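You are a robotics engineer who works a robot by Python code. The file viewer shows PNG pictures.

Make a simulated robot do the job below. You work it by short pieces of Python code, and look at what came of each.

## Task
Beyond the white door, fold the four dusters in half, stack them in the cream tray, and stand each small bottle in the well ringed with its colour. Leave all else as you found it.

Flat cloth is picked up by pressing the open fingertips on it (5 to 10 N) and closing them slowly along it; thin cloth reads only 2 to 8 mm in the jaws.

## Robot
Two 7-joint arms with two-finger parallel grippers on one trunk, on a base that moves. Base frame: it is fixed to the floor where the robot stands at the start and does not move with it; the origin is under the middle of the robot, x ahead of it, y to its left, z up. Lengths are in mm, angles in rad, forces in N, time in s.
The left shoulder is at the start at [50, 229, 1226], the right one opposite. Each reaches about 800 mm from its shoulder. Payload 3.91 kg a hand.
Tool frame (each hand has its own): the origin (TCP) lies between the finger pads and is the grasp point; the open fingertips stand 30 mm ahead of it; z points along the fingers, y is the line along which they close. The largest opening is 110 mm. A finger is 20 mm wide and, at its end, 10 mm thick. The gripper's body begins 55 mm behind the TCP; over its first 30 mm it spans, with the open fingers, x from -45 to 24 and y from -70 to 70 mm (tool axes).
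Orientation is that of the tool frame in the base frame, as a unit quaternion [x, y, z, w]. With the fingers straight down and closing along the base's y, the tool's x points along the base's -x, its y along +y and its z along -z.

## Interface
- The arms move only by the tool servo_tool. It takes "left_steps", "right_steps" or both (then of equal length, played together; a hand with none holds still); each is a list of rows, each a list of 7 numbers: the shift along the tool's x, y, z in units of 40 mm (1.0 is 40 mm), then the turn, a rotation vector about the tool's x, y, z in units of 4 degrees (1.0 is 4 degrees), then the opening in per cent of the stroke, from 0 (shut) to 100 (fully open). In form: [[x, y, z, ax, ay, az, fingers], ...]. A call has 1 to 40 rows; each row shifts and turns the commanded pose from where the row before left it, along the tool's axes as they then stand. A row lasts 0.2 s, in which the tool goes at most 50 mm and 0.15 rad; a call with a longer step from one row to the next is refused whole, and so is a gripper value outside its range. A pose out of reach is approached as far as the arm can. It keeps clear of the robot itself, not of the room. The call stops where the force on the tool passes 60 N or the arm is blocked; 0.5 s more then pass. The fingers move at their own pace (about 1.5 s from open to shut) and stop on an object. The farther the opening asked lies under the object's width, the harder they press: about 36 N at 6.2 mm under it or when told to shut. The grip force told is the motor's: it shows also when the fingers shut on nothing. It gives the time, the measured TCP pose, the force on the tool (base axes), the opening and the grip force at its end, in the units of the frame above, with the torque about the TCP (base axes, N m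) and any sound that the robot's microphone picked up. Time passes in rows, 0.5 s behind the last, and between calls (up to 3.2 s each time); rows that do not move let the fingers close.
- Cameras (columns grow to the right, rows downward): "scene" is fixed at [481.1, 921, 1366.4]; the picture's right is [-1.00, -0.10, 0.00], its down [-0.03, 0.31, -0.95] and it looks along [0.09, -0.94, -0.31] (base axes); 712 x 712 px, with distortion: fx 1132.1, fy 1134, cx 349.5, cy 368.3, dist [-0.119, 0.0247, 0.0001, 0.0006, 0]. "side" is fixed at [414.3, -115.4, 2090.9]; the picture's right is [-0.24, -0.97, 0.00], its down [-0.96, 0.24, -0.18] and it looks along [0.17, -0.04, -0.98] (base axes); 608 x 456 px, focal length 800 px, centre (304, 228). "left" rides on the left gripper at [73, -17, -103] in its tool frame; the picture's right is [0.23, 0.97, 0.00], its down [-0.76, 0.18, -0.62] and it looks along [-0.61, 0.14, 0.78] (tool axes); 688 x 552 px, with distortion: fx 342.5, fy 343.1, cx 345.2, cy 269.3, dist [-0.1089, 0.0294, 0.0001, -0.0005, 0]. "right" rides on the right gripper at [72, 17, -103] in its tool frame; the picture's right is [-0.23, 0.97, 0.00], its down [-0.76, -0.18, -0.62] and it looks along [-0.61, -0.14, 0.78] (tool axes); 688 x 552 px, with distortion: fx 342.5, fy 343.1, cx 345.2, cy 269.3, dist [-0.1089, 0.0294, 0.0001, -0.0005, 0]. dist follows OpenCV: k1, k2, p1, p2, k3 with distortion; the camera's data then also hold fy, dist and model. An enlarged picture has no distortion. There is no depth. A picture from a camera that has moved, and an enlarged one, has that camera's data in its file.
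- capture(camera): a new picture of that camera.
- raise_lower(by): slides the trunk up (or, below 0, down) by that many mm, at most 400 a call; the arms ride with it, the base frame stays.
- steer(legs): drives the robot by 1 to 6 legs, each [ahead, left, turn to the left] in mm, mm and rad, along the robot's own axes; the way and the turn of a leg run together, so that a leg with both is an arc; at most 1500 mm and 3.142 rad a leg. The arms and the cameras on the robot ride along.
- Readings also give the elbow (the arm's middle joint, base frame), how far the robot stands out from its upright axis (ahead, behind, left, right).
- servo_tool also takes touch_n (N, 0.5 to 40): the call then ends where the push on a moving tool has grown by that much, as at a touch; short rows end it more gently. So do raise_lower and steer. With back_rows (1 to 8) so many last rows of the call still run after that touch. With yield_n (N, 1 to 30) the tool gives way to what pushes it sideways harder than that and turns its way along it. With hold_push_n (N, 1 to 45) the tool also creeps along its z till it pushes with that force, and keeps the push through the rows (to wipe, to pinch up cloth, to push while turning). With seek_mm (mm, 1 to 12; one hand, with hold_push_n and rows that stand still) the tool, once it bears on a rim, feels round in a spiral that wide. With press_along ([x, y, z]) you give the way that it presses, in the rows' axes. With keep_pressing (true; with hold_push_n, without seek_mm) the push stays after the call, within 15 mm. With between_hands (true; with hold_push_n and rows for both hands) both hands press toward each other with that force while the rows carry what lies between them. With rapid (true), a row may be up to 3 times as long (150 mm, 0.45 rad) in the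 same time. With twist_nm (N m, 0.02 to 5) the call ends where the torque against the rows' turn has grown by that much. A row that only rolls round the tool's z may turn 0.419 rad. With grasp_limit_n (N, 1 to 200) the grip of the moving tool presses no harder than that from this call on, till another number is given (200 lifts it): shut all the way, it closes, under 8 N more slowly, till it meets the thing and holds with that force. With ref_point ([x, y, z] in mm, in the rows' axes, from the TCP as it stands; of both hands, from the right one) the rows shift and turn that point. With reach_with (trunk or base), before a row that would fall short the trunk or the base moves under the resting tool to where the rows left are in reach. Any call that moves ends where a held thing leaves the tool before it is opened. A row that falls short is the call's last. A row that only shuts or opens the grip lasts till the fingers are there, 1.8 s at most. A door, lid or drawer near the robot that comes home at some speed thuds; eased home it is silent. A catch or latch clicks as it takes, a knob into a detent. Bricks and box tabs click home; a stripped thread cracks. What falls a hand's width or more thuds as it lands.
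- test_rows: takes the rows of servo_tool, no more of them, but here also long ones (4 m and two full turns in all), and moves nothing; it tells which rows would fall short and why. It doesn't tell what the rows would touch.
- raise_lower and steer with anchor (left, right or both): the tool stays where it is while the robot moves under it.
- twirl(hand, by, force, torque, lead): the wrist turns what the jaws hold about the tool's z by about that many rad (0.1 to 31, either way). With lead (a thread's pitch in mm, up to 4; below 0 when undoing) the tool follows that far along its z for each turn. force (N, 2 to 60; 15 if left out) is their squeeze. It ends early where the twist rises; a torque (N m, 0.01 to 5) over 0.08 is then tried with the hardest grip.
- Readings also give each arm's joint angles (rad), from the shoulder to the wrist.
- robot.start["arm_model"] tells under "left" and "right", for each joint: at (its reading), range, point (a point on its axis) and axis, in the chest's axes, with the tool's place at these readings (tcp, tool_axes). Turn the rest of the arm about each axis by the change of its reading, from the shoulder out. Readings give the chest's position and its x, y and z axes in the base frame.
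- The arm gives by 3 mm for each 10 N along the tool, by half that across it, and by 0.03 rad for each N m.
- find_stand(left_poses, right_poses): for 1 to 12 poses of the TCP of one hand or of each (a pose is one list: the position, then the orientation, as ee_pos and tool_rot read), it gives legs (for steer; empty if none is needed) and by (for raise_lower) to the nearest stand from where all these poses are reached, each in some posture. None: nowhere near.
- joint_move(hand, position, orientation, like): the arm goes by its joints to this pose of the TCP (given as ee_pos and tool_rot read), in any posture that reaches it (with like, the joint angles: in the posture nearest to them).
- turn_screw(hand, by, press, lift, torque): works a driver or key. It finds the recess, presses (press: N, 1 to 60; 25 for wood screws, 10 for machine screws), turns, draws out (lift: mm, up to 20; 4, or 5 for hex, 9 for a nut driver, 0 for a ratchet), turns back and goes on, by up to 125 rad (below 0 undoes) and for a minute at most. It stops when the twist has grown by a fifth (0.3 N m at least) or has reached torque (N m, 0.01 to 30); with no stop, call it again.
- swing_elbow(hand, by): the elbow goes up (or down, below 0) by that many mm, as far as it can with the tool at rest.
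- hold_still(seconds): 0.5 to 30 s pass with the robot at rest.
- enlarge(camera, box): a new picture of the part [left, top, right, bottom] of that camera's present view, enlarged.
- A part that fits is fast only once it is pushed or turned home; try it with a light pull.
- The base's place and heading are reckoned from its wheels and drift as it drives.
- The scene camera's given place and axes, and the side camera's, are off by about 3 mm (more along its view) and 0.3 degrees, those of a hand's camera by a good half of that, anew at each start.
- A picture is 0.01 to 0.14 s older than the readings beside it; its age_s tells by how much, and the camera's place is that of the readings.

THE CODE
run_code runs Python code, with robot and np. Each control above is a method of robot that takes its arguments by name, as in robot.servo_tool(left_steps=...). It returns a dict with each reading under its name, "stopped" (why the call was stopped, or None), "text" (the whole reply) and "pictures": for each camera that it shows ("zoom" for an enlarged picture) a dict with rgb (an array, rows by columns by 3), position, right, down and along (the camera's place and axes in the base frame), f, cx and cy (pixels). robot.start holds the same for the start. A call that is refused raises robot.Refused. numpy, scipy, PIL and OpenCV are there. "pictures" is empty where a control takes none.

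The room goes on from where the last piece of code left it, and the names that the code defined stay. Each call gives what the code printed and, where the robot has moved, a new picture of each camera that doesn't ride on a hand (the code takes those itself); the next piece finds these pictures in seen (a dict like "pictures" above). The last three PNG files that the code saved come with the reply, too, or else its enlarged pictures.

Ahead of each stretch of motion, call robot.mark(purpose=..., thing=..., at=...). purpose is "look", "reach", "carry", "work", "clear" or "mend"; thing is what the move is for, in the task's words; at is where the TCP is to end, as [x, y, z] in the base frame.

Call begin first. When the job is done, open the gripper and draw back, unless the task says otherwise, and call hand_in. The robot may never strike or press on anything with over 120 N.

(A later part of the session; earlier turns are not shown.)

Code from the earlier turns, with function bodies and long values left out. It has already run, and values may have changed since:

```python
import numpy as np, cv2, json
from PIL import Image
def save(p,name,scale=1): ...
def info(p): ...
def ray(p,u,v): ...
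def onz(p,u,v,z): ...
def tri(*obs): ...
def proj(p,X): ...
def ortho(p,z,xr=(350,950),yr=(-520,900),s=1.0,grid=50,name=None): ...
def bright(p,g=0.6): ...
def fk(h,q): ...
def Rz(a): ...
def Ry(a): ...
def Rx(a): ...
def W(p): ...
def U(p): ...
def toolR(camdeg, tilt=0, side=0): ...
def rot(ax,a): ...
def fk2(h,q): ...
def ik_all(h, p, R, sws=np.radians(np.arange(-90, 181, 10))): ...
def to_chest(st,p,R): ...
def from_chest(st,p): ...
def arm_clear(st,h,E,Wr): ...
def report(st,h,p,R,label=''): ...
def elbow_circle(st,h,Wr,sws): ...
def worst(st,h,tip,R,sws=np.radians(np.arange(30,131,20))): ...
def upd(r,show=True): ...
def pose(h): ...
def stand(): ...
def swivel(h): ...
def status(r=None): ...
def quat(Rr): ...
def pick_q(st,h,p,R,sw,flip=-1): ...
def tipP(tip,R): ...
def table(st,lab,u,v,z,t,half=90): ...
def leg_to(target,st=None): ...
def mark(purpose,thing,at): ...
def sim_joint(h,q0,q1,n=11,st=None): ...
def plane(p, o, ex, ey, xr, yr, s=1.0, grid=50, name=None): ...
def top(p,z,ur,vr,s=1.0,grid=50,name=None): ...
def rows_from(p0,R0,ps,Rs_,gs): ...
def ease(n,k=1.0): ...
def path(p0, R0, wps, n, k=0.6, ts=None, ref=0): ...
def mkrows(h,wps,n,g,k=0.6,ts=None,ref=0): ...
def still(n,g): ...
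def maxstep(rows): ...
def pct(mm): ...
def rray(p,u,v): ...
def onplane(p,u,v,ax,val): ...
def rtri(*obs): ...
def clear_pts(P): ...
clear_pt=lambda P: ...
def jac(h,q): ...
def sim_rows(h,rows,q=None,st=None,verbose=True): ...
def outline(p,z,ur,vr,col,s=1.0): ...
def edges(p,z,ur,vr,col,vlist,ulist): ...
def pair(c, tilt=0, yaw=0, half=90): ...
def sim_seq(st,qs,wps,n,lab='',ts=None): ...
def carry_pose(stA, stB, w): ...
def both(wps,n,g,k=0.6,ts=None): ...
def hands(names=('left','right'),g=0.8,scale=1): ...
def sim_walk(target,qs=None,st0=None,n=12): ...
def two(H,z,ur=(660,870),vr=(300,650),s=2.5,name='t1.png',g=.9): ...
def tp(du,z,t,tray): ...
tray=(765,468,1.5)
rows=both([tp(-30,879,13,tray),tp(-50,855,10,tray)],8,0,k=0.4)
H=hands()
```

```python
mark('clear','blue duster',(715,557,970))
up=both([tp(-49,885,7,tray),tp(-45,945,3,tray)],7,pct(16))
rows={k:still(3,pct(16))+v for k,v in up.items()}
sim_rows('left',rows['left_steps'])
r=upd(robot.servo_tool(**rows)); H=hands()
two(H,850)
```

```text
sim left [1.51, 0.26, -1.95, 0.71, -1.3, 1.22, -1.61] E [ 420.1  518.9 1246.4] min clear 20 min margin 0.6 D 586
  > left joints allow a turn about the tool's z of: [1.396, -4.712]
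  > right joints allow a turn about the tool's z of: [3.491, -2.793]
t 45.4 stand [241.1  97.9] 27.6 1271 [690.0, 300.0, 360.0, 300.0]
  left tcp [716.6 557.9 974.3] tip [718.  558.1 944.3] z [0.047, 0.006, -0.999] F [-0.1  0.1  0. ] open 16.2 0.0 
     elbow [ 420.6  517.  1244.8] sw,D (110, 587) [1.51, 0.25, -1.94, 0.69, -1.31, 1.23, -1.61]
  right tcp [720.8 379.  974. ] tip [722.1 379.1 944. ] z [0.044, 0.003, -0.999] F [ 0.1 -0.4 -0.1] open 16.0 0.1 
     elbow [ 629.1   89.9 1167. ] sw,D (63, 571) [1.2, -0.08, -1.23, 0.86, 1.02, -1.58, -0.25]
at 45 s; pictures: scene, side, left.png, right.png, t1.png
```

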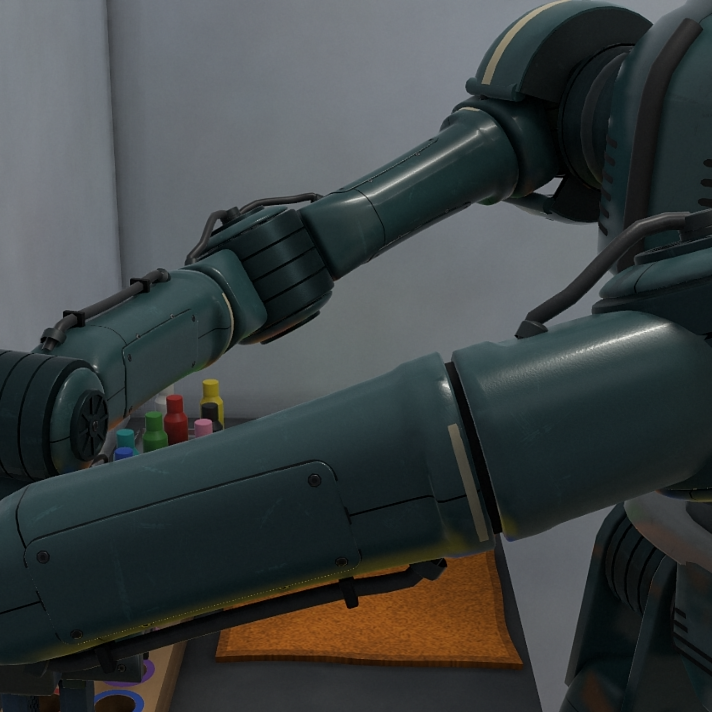

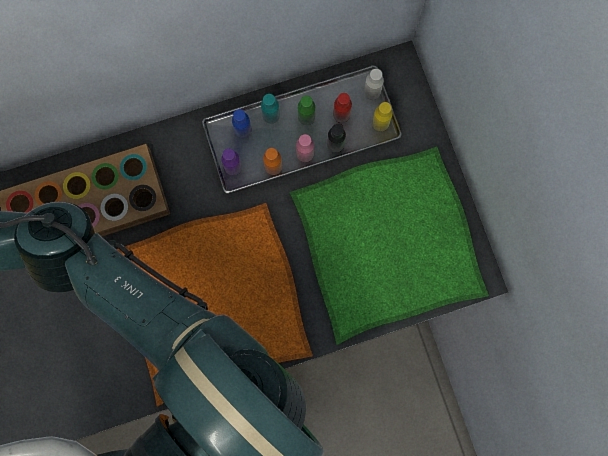

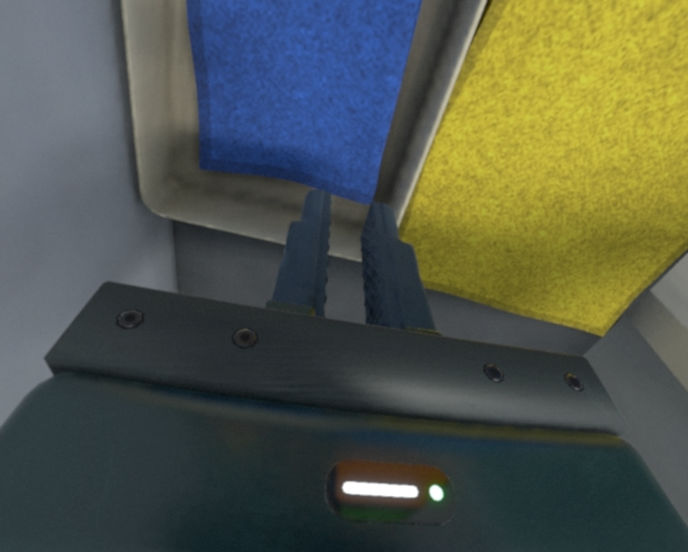

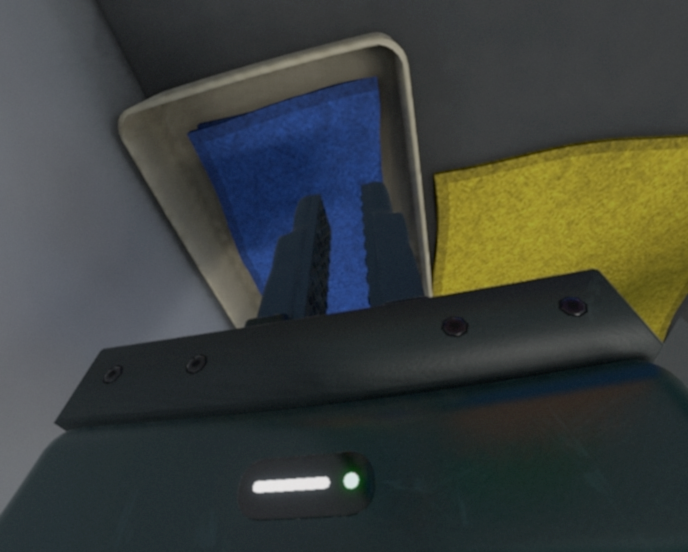

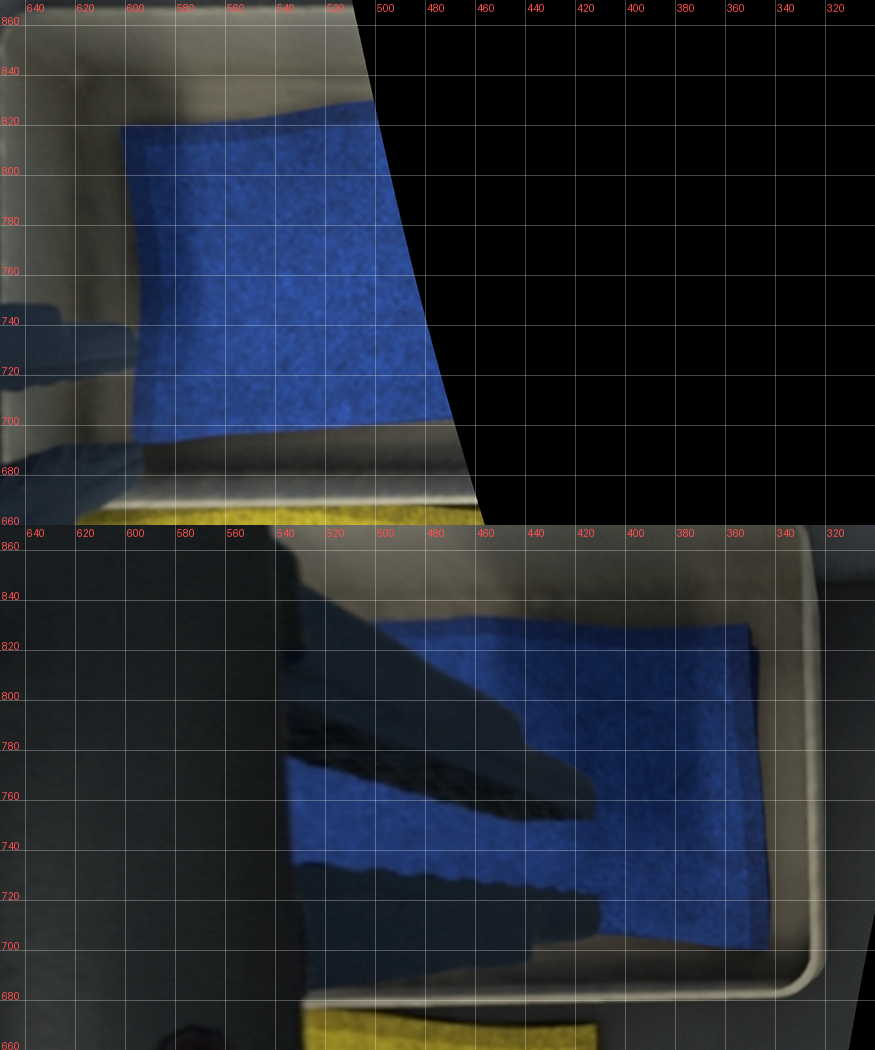

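```python
Y1=(95,18,np.radians(24),stand()[3]); sim_walk(Y1)
mark('reach','yellow duster',(548,450,872))
r=upd(robot.steer(legs=[leg_to(Y1)])); H=hands()
two(H,843,(400,720),(250,700),1.8)
```

```text
walk [-166.3   -8.4   -0.1] min clear, max u of body {'left': [40, 786], 'right': [87, 789]}
t 47.1 stand [97.7 18.2] 24.2 1271 [690.0, 300.0, 360.0, 300.0]
  left tcp [599.  450.4 974.9] tip [600.4 450.5 944.9] z [0.047, 0.005, -0.999] F [-0.1 -0.2  0.1] open 16.2 0.1 
     elbow [ 302.   427.1 1244.8] sw,D (110, 586) [1.51, 0.25, -1.94, 0.69, -1.31, 1.24, -1.61]
  right tcp [592.9 271.6 974.5] tip [594.2 271.6 944.5] z [0.042, 0.001, -0.999] F [-0.3  0.4  0.7] open 16.0 0.0 
     elbow [ 484.5  -11.7 1167. ] sw,D (62, 572) [1.2, -0.08, -1.23, 0.86, 1.02, -1.58, -0.25]
at 47 s; pictures: scene, side, left.png, right.png, t1.png
```

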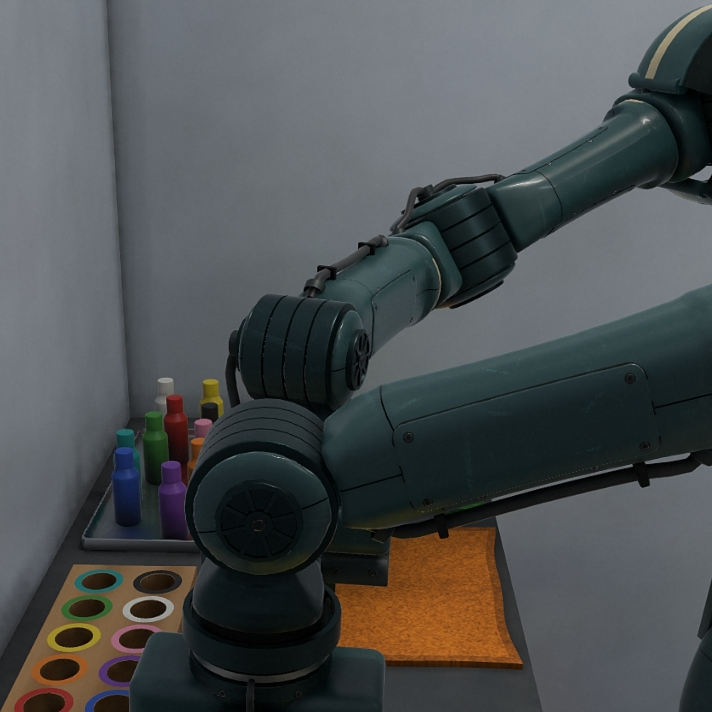

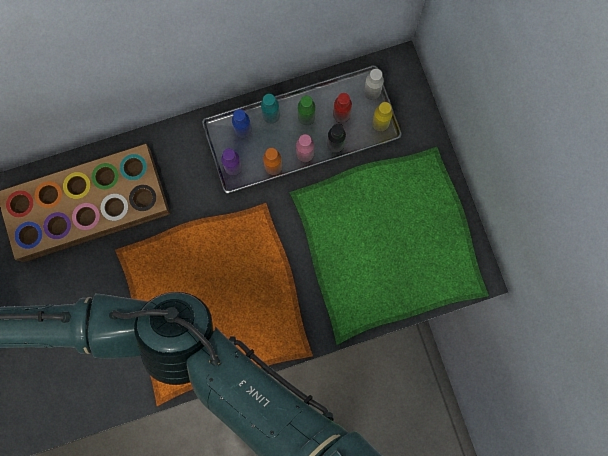

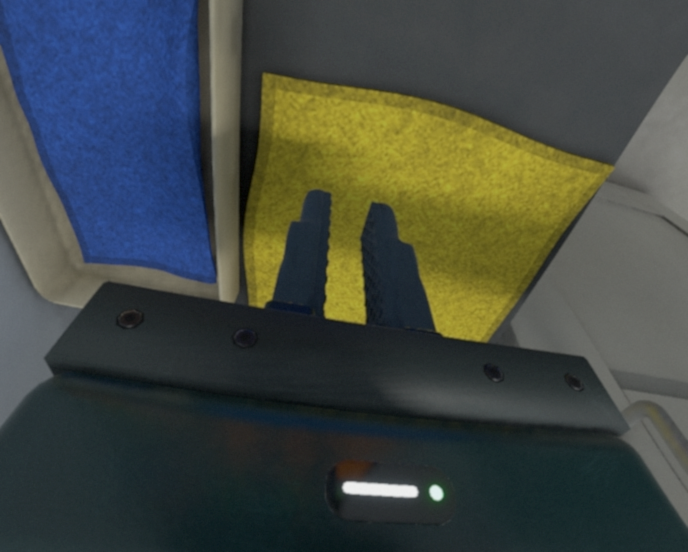

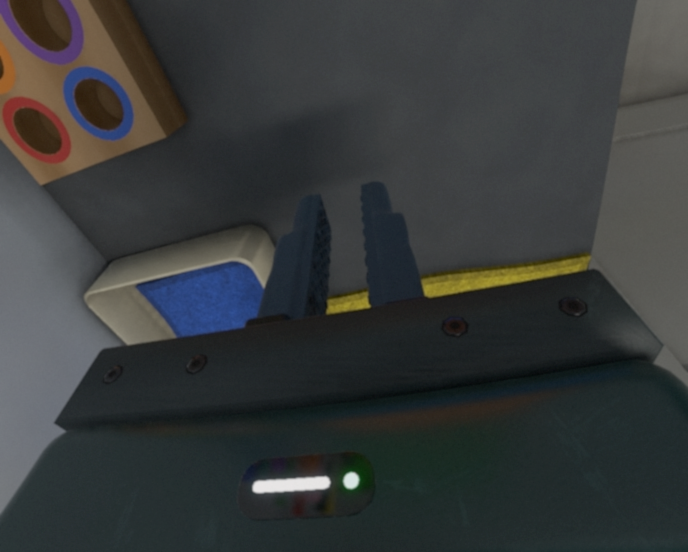

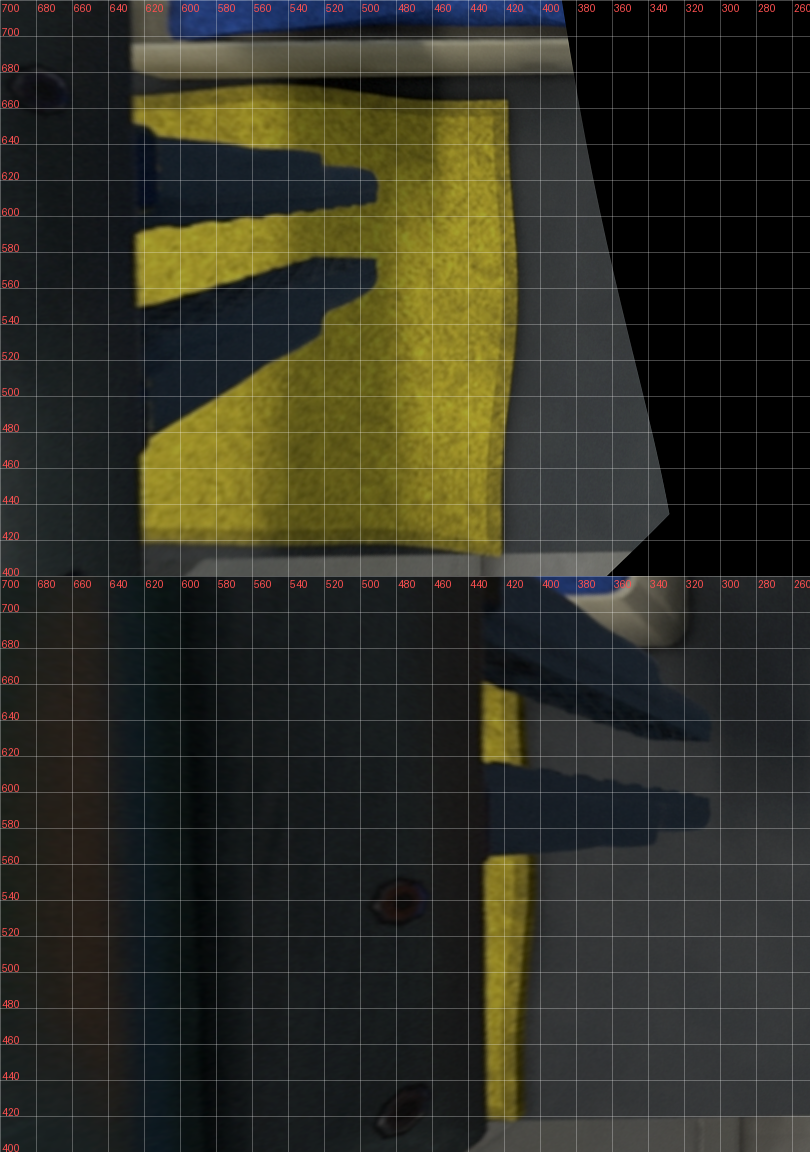

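```python
Rv=toolR(-90.0+0.7,0)
rowsL=mkrows('left',[((545,444,895),Rv),((541,443,850),Rv)],9,pct(100),ref=30)
rowsR=mkrows('right',[((550,75,900),Rv)],9,pct(50),ref=30)
sim_rows('left',rowsL);sim_rows('right',rowsR)
r=upd(robot.servo_tool(left_steps=rowsL,right_steps=rowsR),False)
mark('work','yellow duster',(546,258,872))
p0,R0=pose('left')
press=mkrows('left',[(p0+[0,0,-3],Rv)],1,pct(100))+still(4,pct(100))
ps,Rs_=path(p0+[0,0,-3],Rv,[(p0+[1.5,-50,-3],Rv)],6,k=0.3)
r=upd(robot.servo_tool(left_steps=press+rows_from(p0+[0,0,-3],Rv,ps,Rs_,[pct(100)]*6),hold_push_n=5)); H=hands(('left',))
top(bright(H['left'],.9),843,(400,720),(250,600),1.8,grid=20,name='t1.png')
```

```text
sim left [1.39, 0.36, -2.01, 0.9, -1.38, 1.07, -1.46] E [ 276.4  450.7 1210.1] min clear 45 min margin 0.55 D 566
sim right [0.92, 0.59, -1.21, 1.74, 1.04, -1.62, -0.12] E [ 500.1 -223.  1114.6] min clear 211 min margin 0.36 D 424
  > left joints allow a turn about the tool's z of: [1.571, -4.363]
t 52.3 stand [97.2 18.4] 24.2 1270 [630.0, 300.0, 380.0, 460.0]
  left tcp [543.  397.3 872.8] tip [542.9 397.5 842.8] z [-0.004, 0.007, -1.0] F [-0.9  5.4  5.4] open 100.1 0.1 
     elbow [ 284.2  439.6 1207. ] sw,D (111, 556) [1.39, 0.31, -2.02, 0.98, -1.44, 1.06, -1.32]
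  right tcp [550.6  74.9 930.1] tip [550.7  74.9 900.1] z [0.001, -0.001, -1.0] F [0.5 0.1 0.2] open 50.0 0.1 
     elbow [ 502.  -220.9 1115. ] sw,D (68, 425) [0.93, 0.59, -1.22, 1.74, 1.05, -1.62, -0.12]
at 52 s; pictures: scene, side, left.png, t1.png
```

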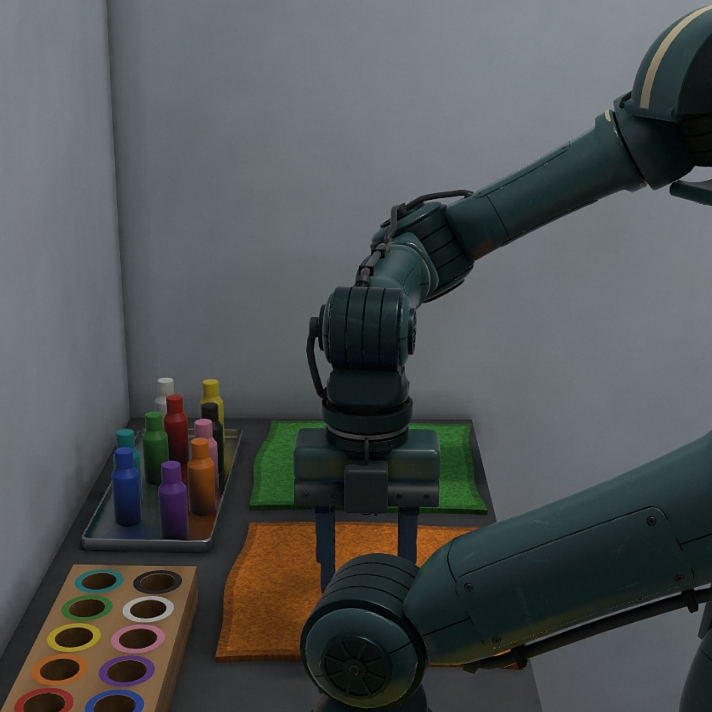

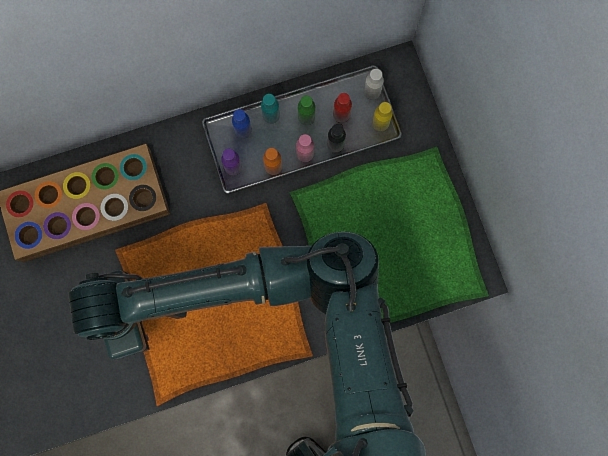

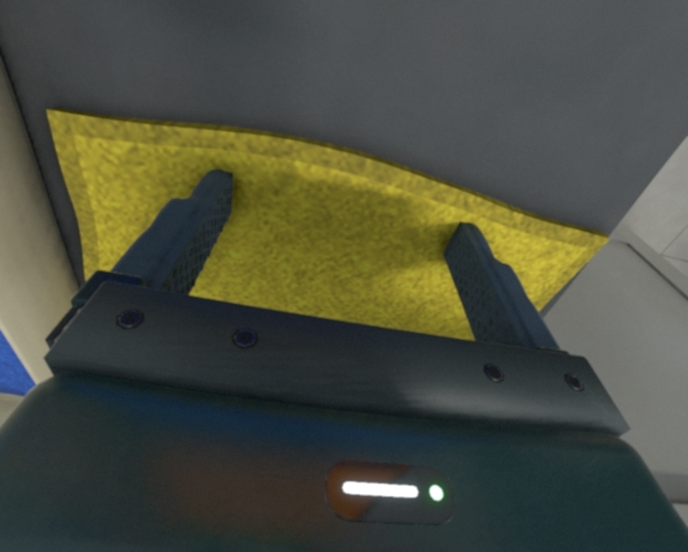

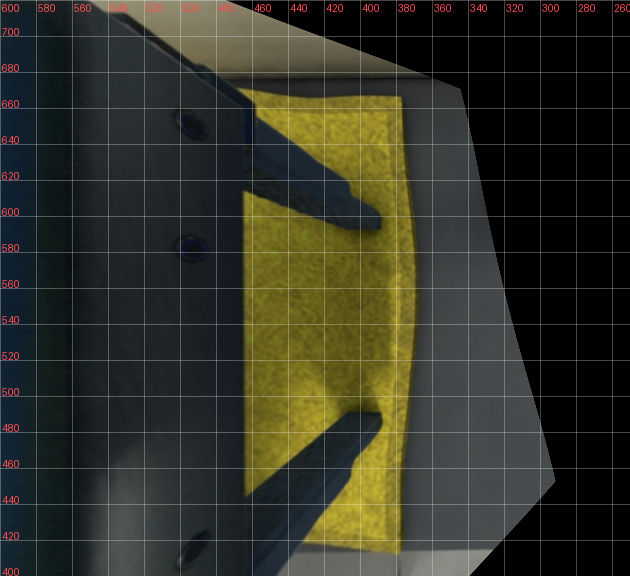

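```python
p0,R0=pose('left')
rows=mkrows('left',[(p0+[1.5,-141,0],Rv)],10,pct(100),k=0.5)
r=upd(robot.servo_tool(left_steps=rows,hold_push_n=5),False)
print(pose('left')[0])
mark('reach','yellow duster',(545,445,872))
p0,R0=pose('left'); tip=p0+30*R0[:,2]
rowsL=mkrows('left',[(tip+[0,6,22],Rv),((545,400,895),Rv),((545,446,885),Rv)],9,[pct(100)]*2+[pct(50)]*7,ref=30)
rowsR=mkrows('right',[((548,76,900),Rv),((546,215,895),Rv),((546,262,885),Rv)],9,pct(50),ref=30,ts=[0,0.15,0.8,1])
sim_rows('left',rowsL);sim_rows('right',rowsR)
t=robot.test_rows(left_steps=rowsL,right_steps=rowsR); print(t['text'])
r=upd(robot.servo_tool(left_steps=rowsL,right_steps=rowsR)); H=hands()
two(H,843,(400,700),(180,520),1.8)
```

```text
[544.2 254.7 872.7]
sim left [1.45, 0.39, -1.97, 0.96, -1.4, 1.14, -1.43] E [ 272.   459.9 1227.2] min clear 44 min margin 0.54 D 559
sim right [1.07, -0.03, -1.27, 0.99, 0.99, -1.53, -0.2] E [ 474.3  -30.5 1126.8] min clear 212 min margin 0.37 D 555
every row is in reach
  > left joints allow a turn about the tool's z of: [1.571, -4.538]
  > right joints allow a turn about the tool's z of: [3.491, -2.793]
t 57.0 stand [97.6 18.2] 24.2 1270 [640.0, 300.0, 400.0, 300.0]
  left tcp [544.3 444.3 911.9] tip [544.4 444.1 881.9] z [0.001, -0.007, -1.0] F [-0.2 -0.1  0.3] open 50.4 0.1 
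     elbow [ 269.8  461.  1223. ] sw,D (109, 558) [1.43, 0.4, -1.95, 0.96, -1.41, 1.14, -1.43]
  right tcp [546.  262.1 916.1] tip [546.1 262.1 886.1] z [0.003, -0.0, -1.0] F [0.  0.2 0.5] open 50.0 0.1 
     elbow [ 474.   -29.  1124.9] sw,D (60, 556) [1.06, -0.04, -1.26, 1.0, 0.97, -1.54, -0.2]
at 57 s; pictures: scene, side, left.png, right.png, t1.png
```

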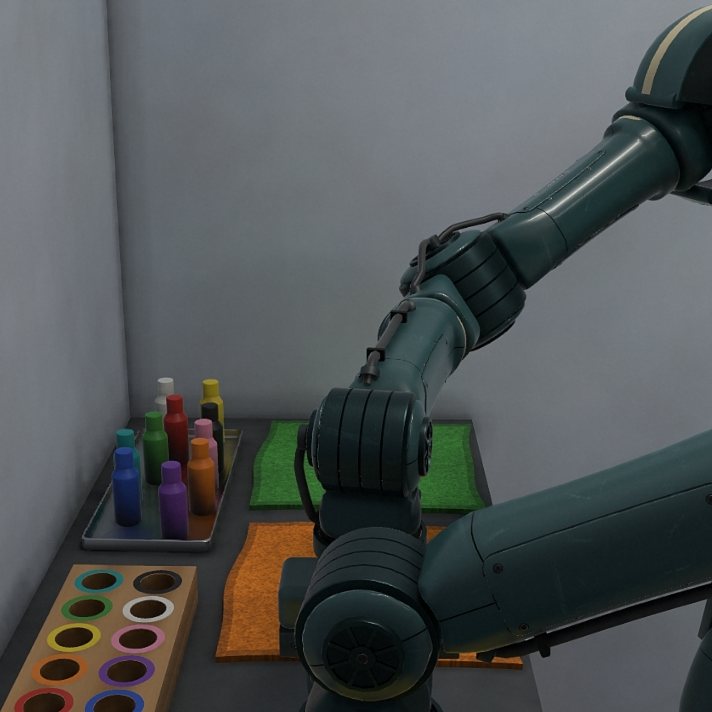

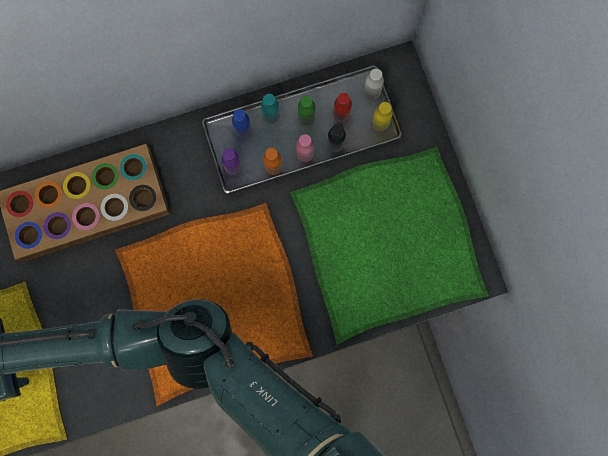

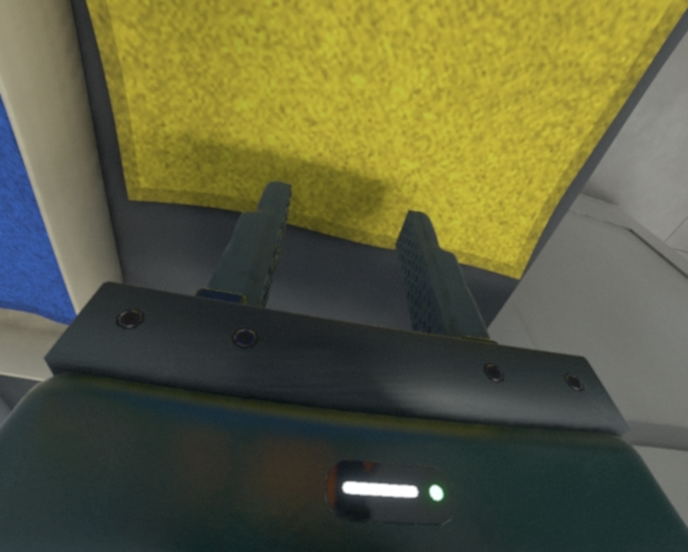

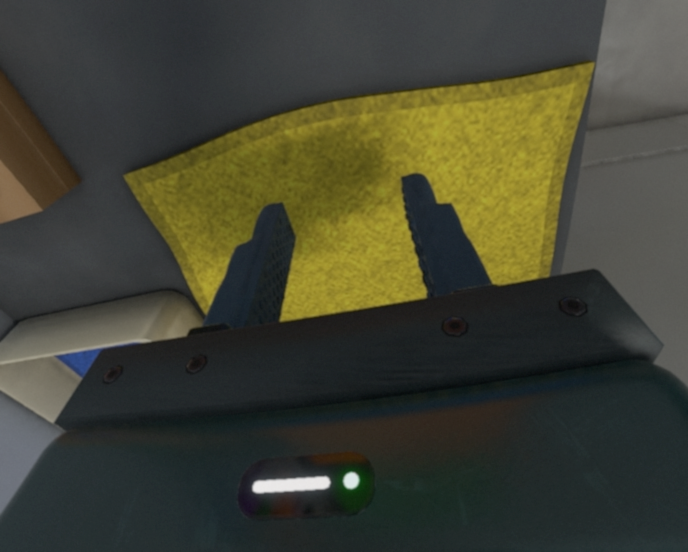

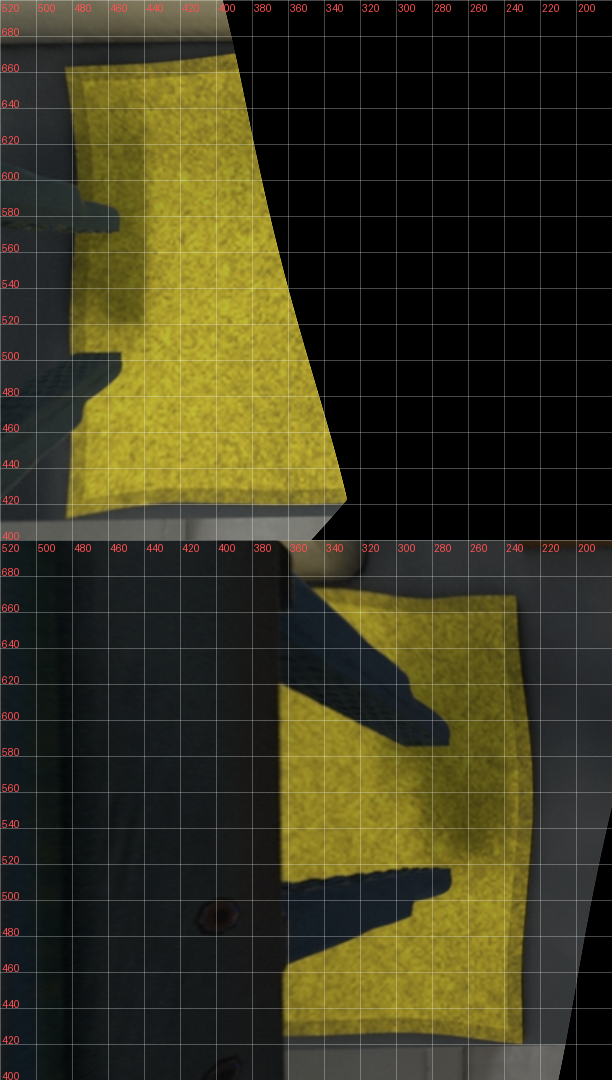

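```python
def pinch(L,Rr,thing):
    d=np.array(L,float)-np.array(Rr,float); yaw=np.degrees(np.arctan2(-d[0],d[1])); Rv=toolR(-90+yaw,0)
    w1={'left':(np.r_[L,868.],Rv),'right':(np.r_[Rr,868.],Rv)}; w2={'left':(np.r_[L,847.5],Rv),'right':(np.r_[Rr,845.5],Rv)}
    zs=max(pose(h)[0][2]-30 for h in w1)
    n=int(max(np.linalg.norm(pose(h)[0]+30*pose(h)[1][:,2]-w2[h][0]) for h in w2)/22)+3
    mark('reach',thing,np.r_[L,872.])
    r=upd(robot.servo_tool(**both([w1,w2] if zs>875 else [w2],n,pct(50))),False)
    if r['stopped']: status(r); return r
    mark('work',thing,np.r_[L,872.])
    cl=still(4,pct(50))+[[0,0,0,0,0,0,float(g)] for g in list(np.linspace(pct(50),0,11)[1:])+[0]]
    return upd(robot.servo_tool(left_steps=cl,right_steps=cl,hold_push_n=7))
r=pinch((543.5,445),(550.5,265),'yellow duster'); H=hands()
two(H,843,(400,700),(180,520),1.8)
```

```text
> left joints allow a turn about the tool's z of: [1.396, -4.538]
  > right joints allow a turn about the tool's z of: [3.491, -2.793]
t 68.0 stand [97.  17.6] 24.2 1271 [640.0, 300.0, 390.0, 300.0]
  left tcp [544.3 444.5 872.4] tip [544.4 444.5 842.4] z [0.006, -0.0, -1.0] F [0.7 0.2 6.9] open 4.1 35.9 
     elbow [ 275.6  446.3 1197. ] sw,D (109, 571) [1.35, 0.35, -1.95, 0.85, -1.43, 1.09, -1.45]
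  right tcp [551.7 265.8 871.4] tip [551.7 266.  841.4] z [-0.001, 0.007, -1.0] F [1.8 0.6 7. ] open 6.8 18.2 
     elbow [ 457.2  -15.4 1115. ] sw,D (59, 576) [1.02, -0.1, -1.27, 0.81, 0.94, -1.42, -0.31]
at 68 s; pictures: scene, side, left.png, right.png, t1.png
```

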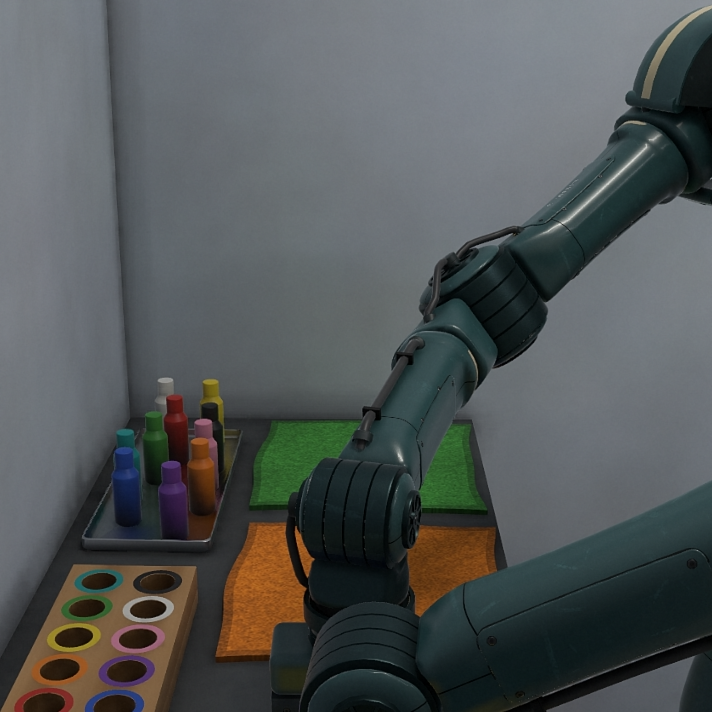

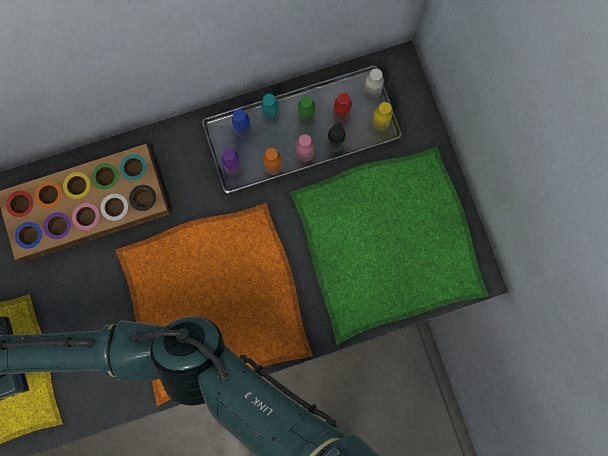

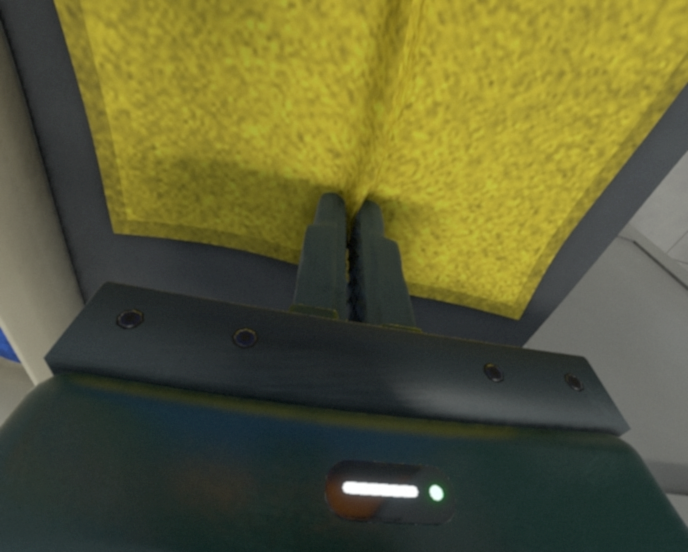

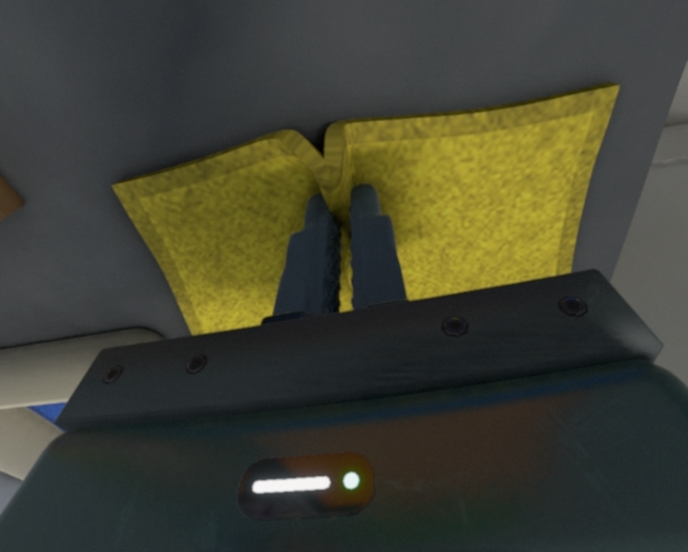

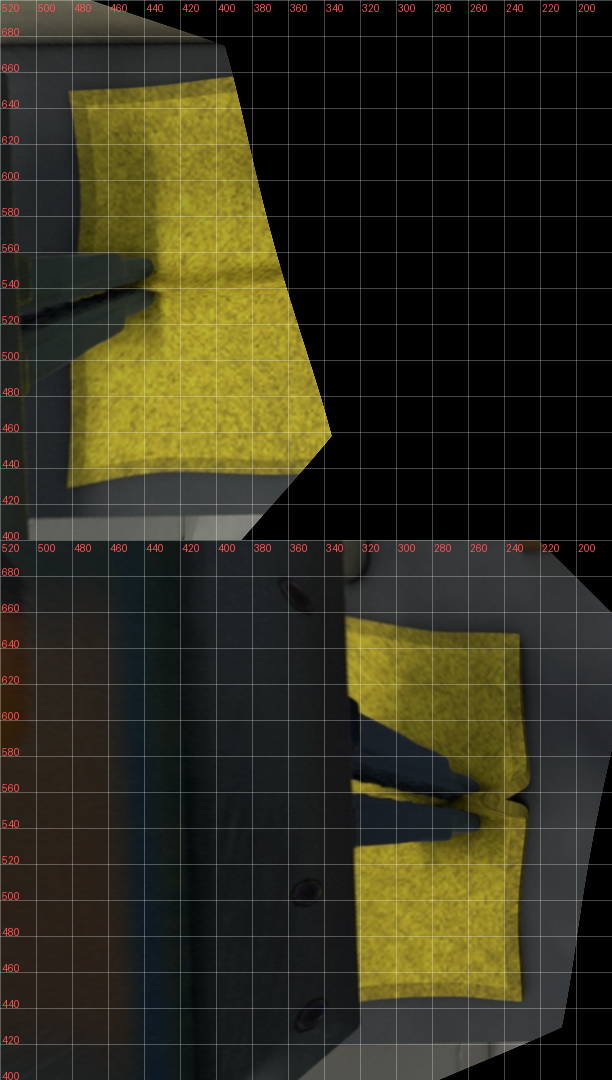

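```python
def centre():
    t=[pose(h)[0]+30*pose(h)[1][:,2] for h in('left','right')]; d=t[0]-t[1]
    return (t[0]+t[1])/2,np.degrees(np.arctan2(-d[0],d[1])),np.linalg.norm(d)/2
Tst=(241,99,np.radians(27.3),stand()[3])
c,yaw,half=centre(); print(c,yaw,half)
cp=carry_pose(stand(),Tst,pair((772,468,1028),16,1.5,half)); print(cp['left'][0],cp['right'][0])
rows=both([pair(c+[2,0,65],0,yaw,half),pair(c+[30,0,145],4,yaw-1,half),cp],14,0)
qs={h:sim_rows(h,rows[h+'_steps']) for h in('left','right')}; sim_walk(Tst,qs)
mark('work','yellow duster',cp['left'][0]+[0,0,30])
r=upd(robot.servo_tool(**rows)); H=hands()
```

```text
[548.  355.2 841.9] 2.318790392634829 89.34936314221233
[ 649.8  446.5 1028. ] [ 644.8  267.8 1028. ]
sim left [1.61, 0.31, -1.82, 0.79, -1.38, 1.15, -1.56] E [ 293.   439.  1276.7] min clear 44 min margin 0.62 D 578
sim right [1.34, -0.04, -1.23, 0.95, 0.9, -1.65, -0.23] E [ 499.3  -18.7 1205.2] min clear 215 min margin 0.31 D 560
walk [165.1  10.8   0.1] min clear, max u of body {'left': [25, 816], 'right': [85, 820]}
  > left joints allow a turn about the tool's z of: [1.396, -4.538]
  > right joints allow a turn about the tool's z of: [3.665, -2.793]
t 71.9 stand [97.8 18.1] 24.2 1271 [720.0, 300.0, 370.0, 300.0]
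  left tcp [ 642.7  447.  1053.3] tip [ 650.8  446.6 1024.4] z [0.27, -0.011, -0.963] F [-0.5 -1.1  0.2] open 4.1 36.0 
     elbow [ 292.9  440.  1273. ] sw,D (102, 579) [1.59, 0.3, -1.79, 0.78, -1.4, 1.16, -1.57]
  right tcp [ 635.7  267.7 1053.5] tip [ 643.8  267.3 1024.6] z [0.27, -0.01, -0.963] F [0.  1.4 0.2] open 4.7 35.7 
     elbow [ 499.2  -17.2 1204. ] sw,D (66, 561) [1.33, -0.04, -1.23, 0.95, 0.9, -1.65, -0.22]
at 72 s; pictures: scene, side, left.png, right.png
```

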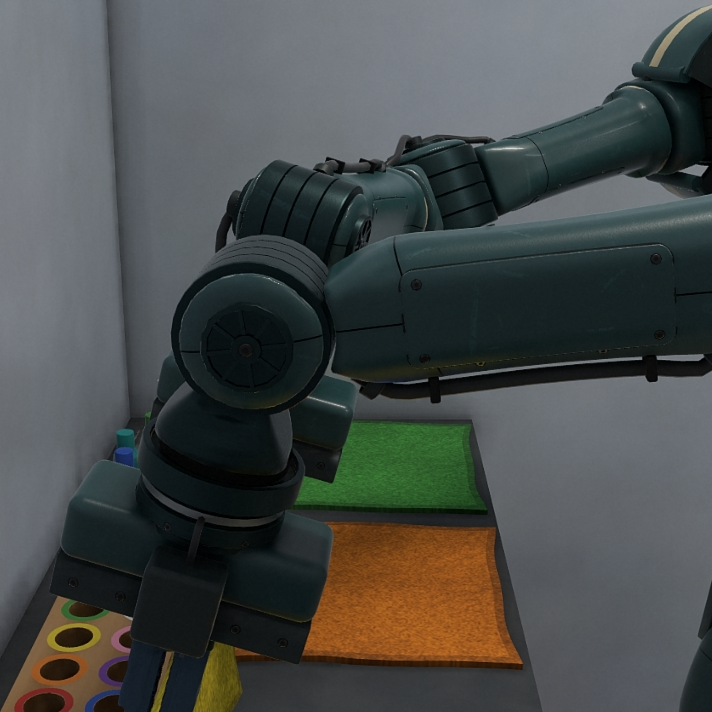

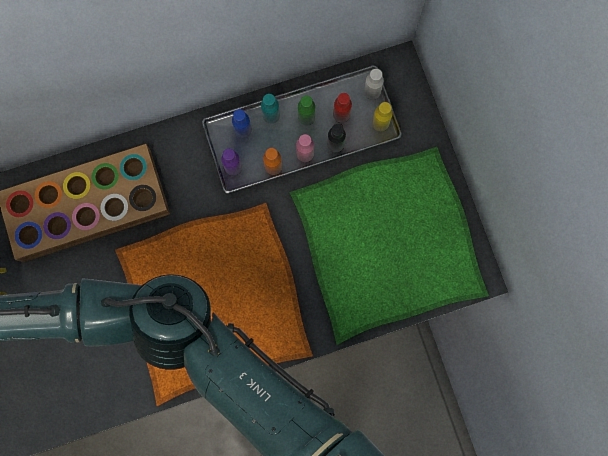

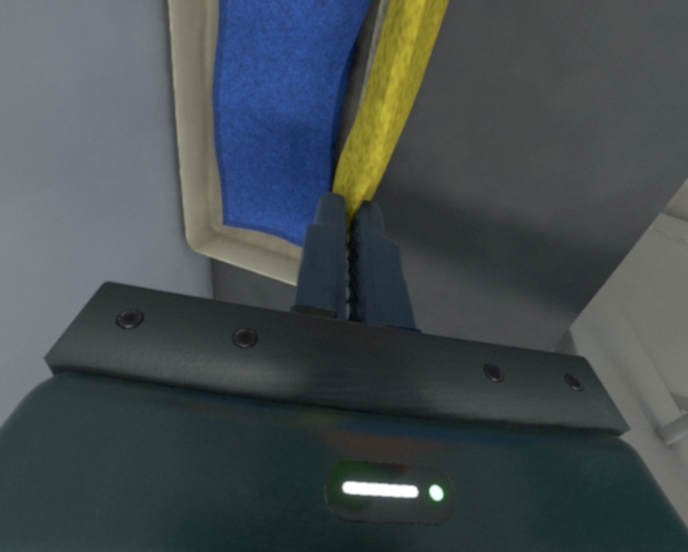

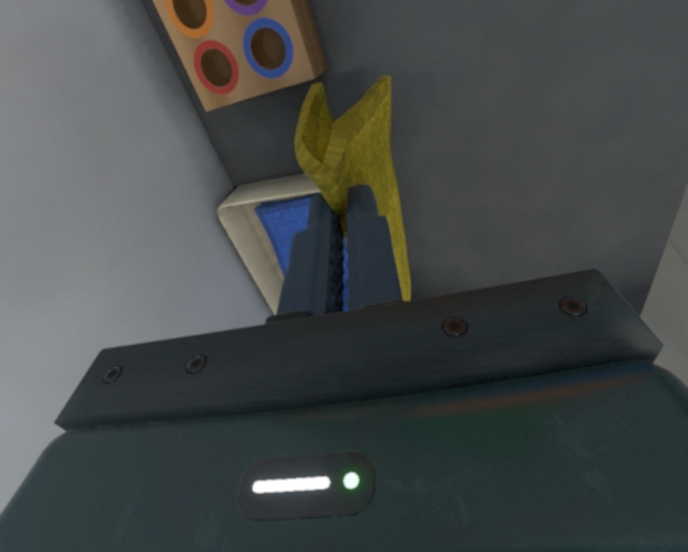

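```python
Hp=H
mark('carry','yellow duster',(716,558,895))
r=upd(robot.steer(legs=[leg_to(Tst)])); H=hands()
two(H,887)
zz=robot.enlarge(camera='right',box=[260,50,450,260])['pictures']['zoom']; save(bright(zz,.7),'zz.png')
for z in (915,930,945): print(z,onplane(Hp['right'],316,85,2,z),onplane(Hp['right'],388,76,2,z))
```

```text
t 74.4 stand [244.1 100.1] 27.4 1270 [720.0, 300.0, 370.0, 300.0]
  left tcp [ 764.4  557.8 1052.3] tip [ 772.5  557.9 1023.4] z [0.271, 0.005, -0.963] F [-0.2 -1.1  0. ] open 4.1 35.4 
     elbow [ 415.8  531.5 1273.1] sw,D (102, 579) [1.59, 0.3, -1.79, 0.78, -1.4, 1.16, -1.57]
  right tcp [ 768.2  378.9 1052.6] tip [ 776.4  379.1 1023.7] z [0.27, 0.005, -0.963] F [0.5 1.  0.1] open 4.7 36.3 
     elbow [ 646.    86.9 1204. ] sw,D (66, 561) [1.33, -0.04, -1.23, 0.94, 0.9, -1.65, -0.22]
915 [686.3 230.2 915. ] [637.7 234.7 915. ]
930 [680.1 228.1 930. ] [634.7 232.3 930. ]
945 [673.9 225.9 945. ] [631.6 229.9 945. ]
at 76 s; pictures: scene, side, right.png, t1.png, zz.png
```

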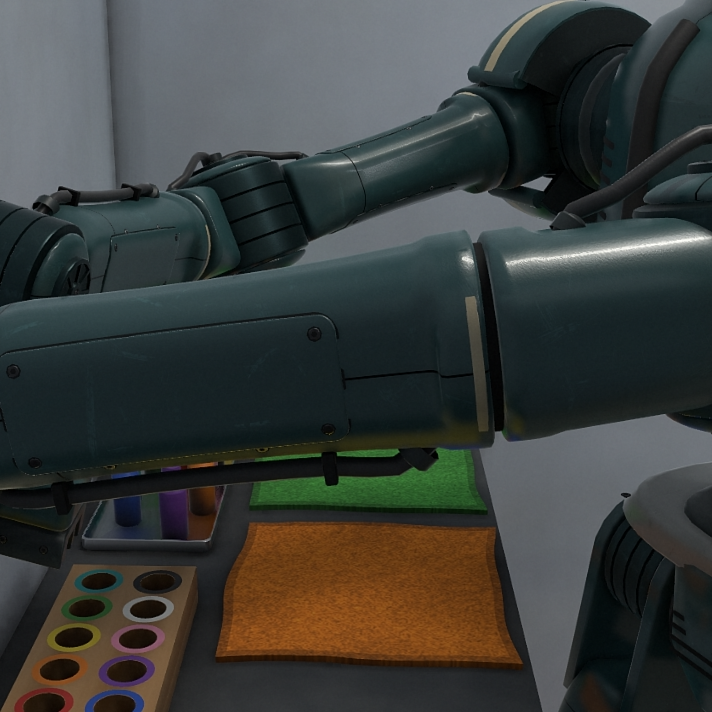

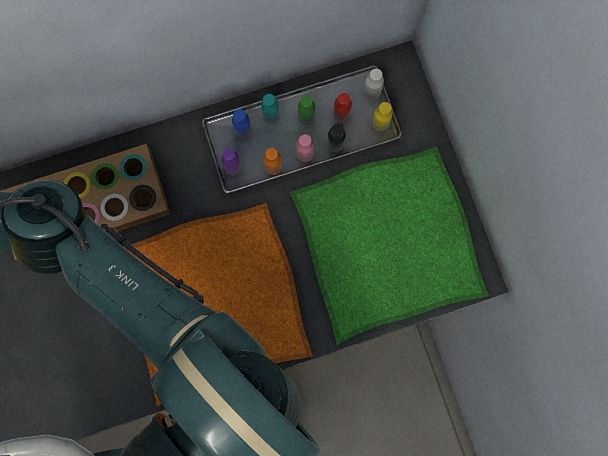

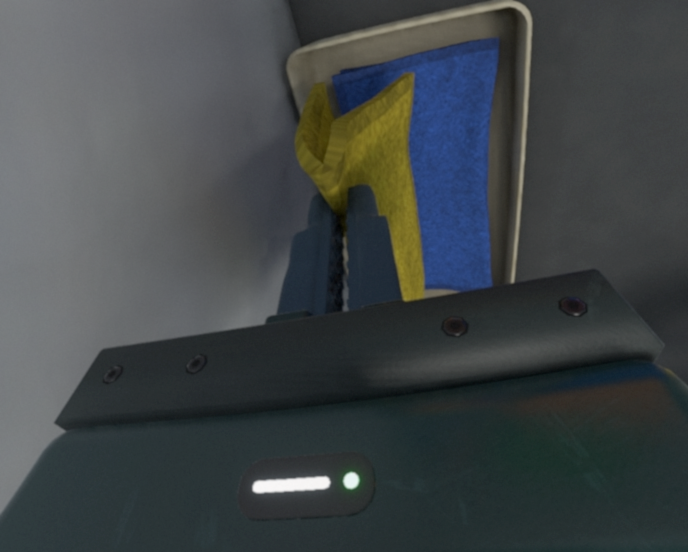

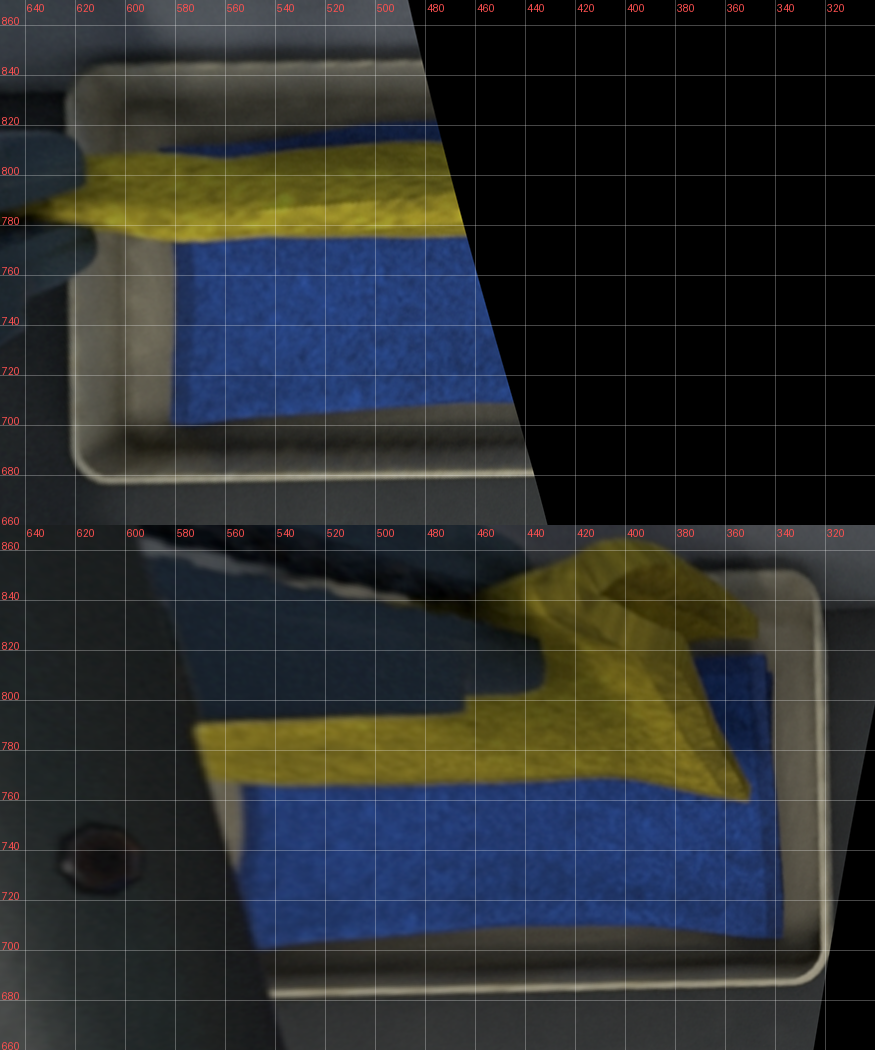

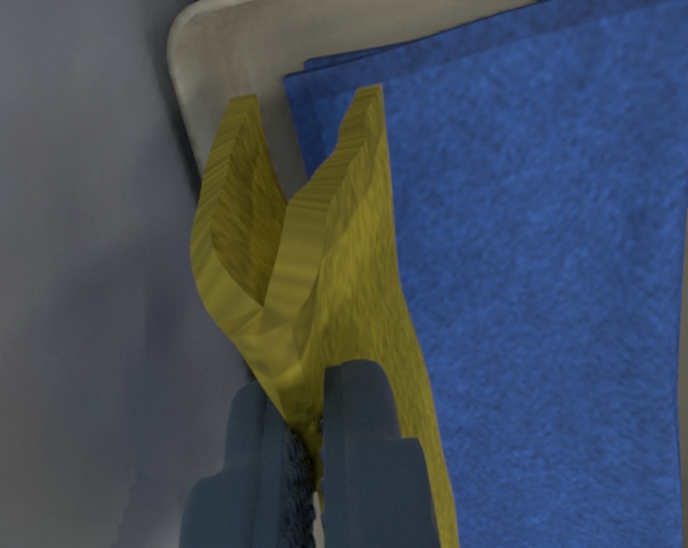

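```python
def tp(du,z,t,tray): return pair((tray[0]+du,tray[1],z),t,tray[2],half)
tray=(765,469,1.5)
rows=both([tp(30,996,23,tray),tp(58,969,32,tray)],9,0)
sim_rows('left',rows['left_steps'])
r=upd(robot.servo_tool(**rows),False); Ha=hands()
if not r['stopped']:
    rows=both([tp(42,956,30,tray),tp(22,941,25,tray),tp(2,922,19,tray)],8,0,k=0.4)
    r=upd(robot.servo_tool(**rows))
H=hands()
Image.fromarray(np.hstack([bright(Ha[h],.8)['rgb'][:340] for h in('left','right')])).save('a.png')
Image.fromarray(np.hstack([bright(H[h],.8)['rgb'][:340] for h in('left','right')])).save('b.png')
two(H,857)
```

```text
sim left [1.45, 0.3, -1.77, 0.76, -1.48, 0.76, -1.56] E [ 414.1  529.7 1228.7] min clear 20 min margin 0.7 D 580
  > left joints allow a turn about the tool's z of: [1.396, -4.538]
  > right joints allow a turn about the tool's z of: [3.491, -2.967]
t 83.7 stand [244. 100.] 27.4 1270 [710.0, 300.0, 380.0, 300.0]
  left tcp [754.8 558.7 950. ] tip [764.5 558.7 921.6] z [0.325, 0.001, -0.946] F [ 0.  -0.7  0.2] open 4.1 36.2 
     elbow [ 407.1  535.3 1219.9] sw,D (103, 577) [1.42, 0.33, -1.81, 0.79, -1.47, 0.93, -1.56]
  right tcp [759.6 379.6 949.9] tip [769.4 379.8 921.6] z [0.328, 0.006, -0.945] F [0.3 1.  0.3] open 4.7 35.8 
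     elbow [ 627.9   86.9 1153. ] sw,D (65, 567) [1.16, -0.07, -1.32, 0.89, 0.75, -1.46, -0.17]
at 84 s; pictures: scene, side, a.png, b.png, t1.png
```

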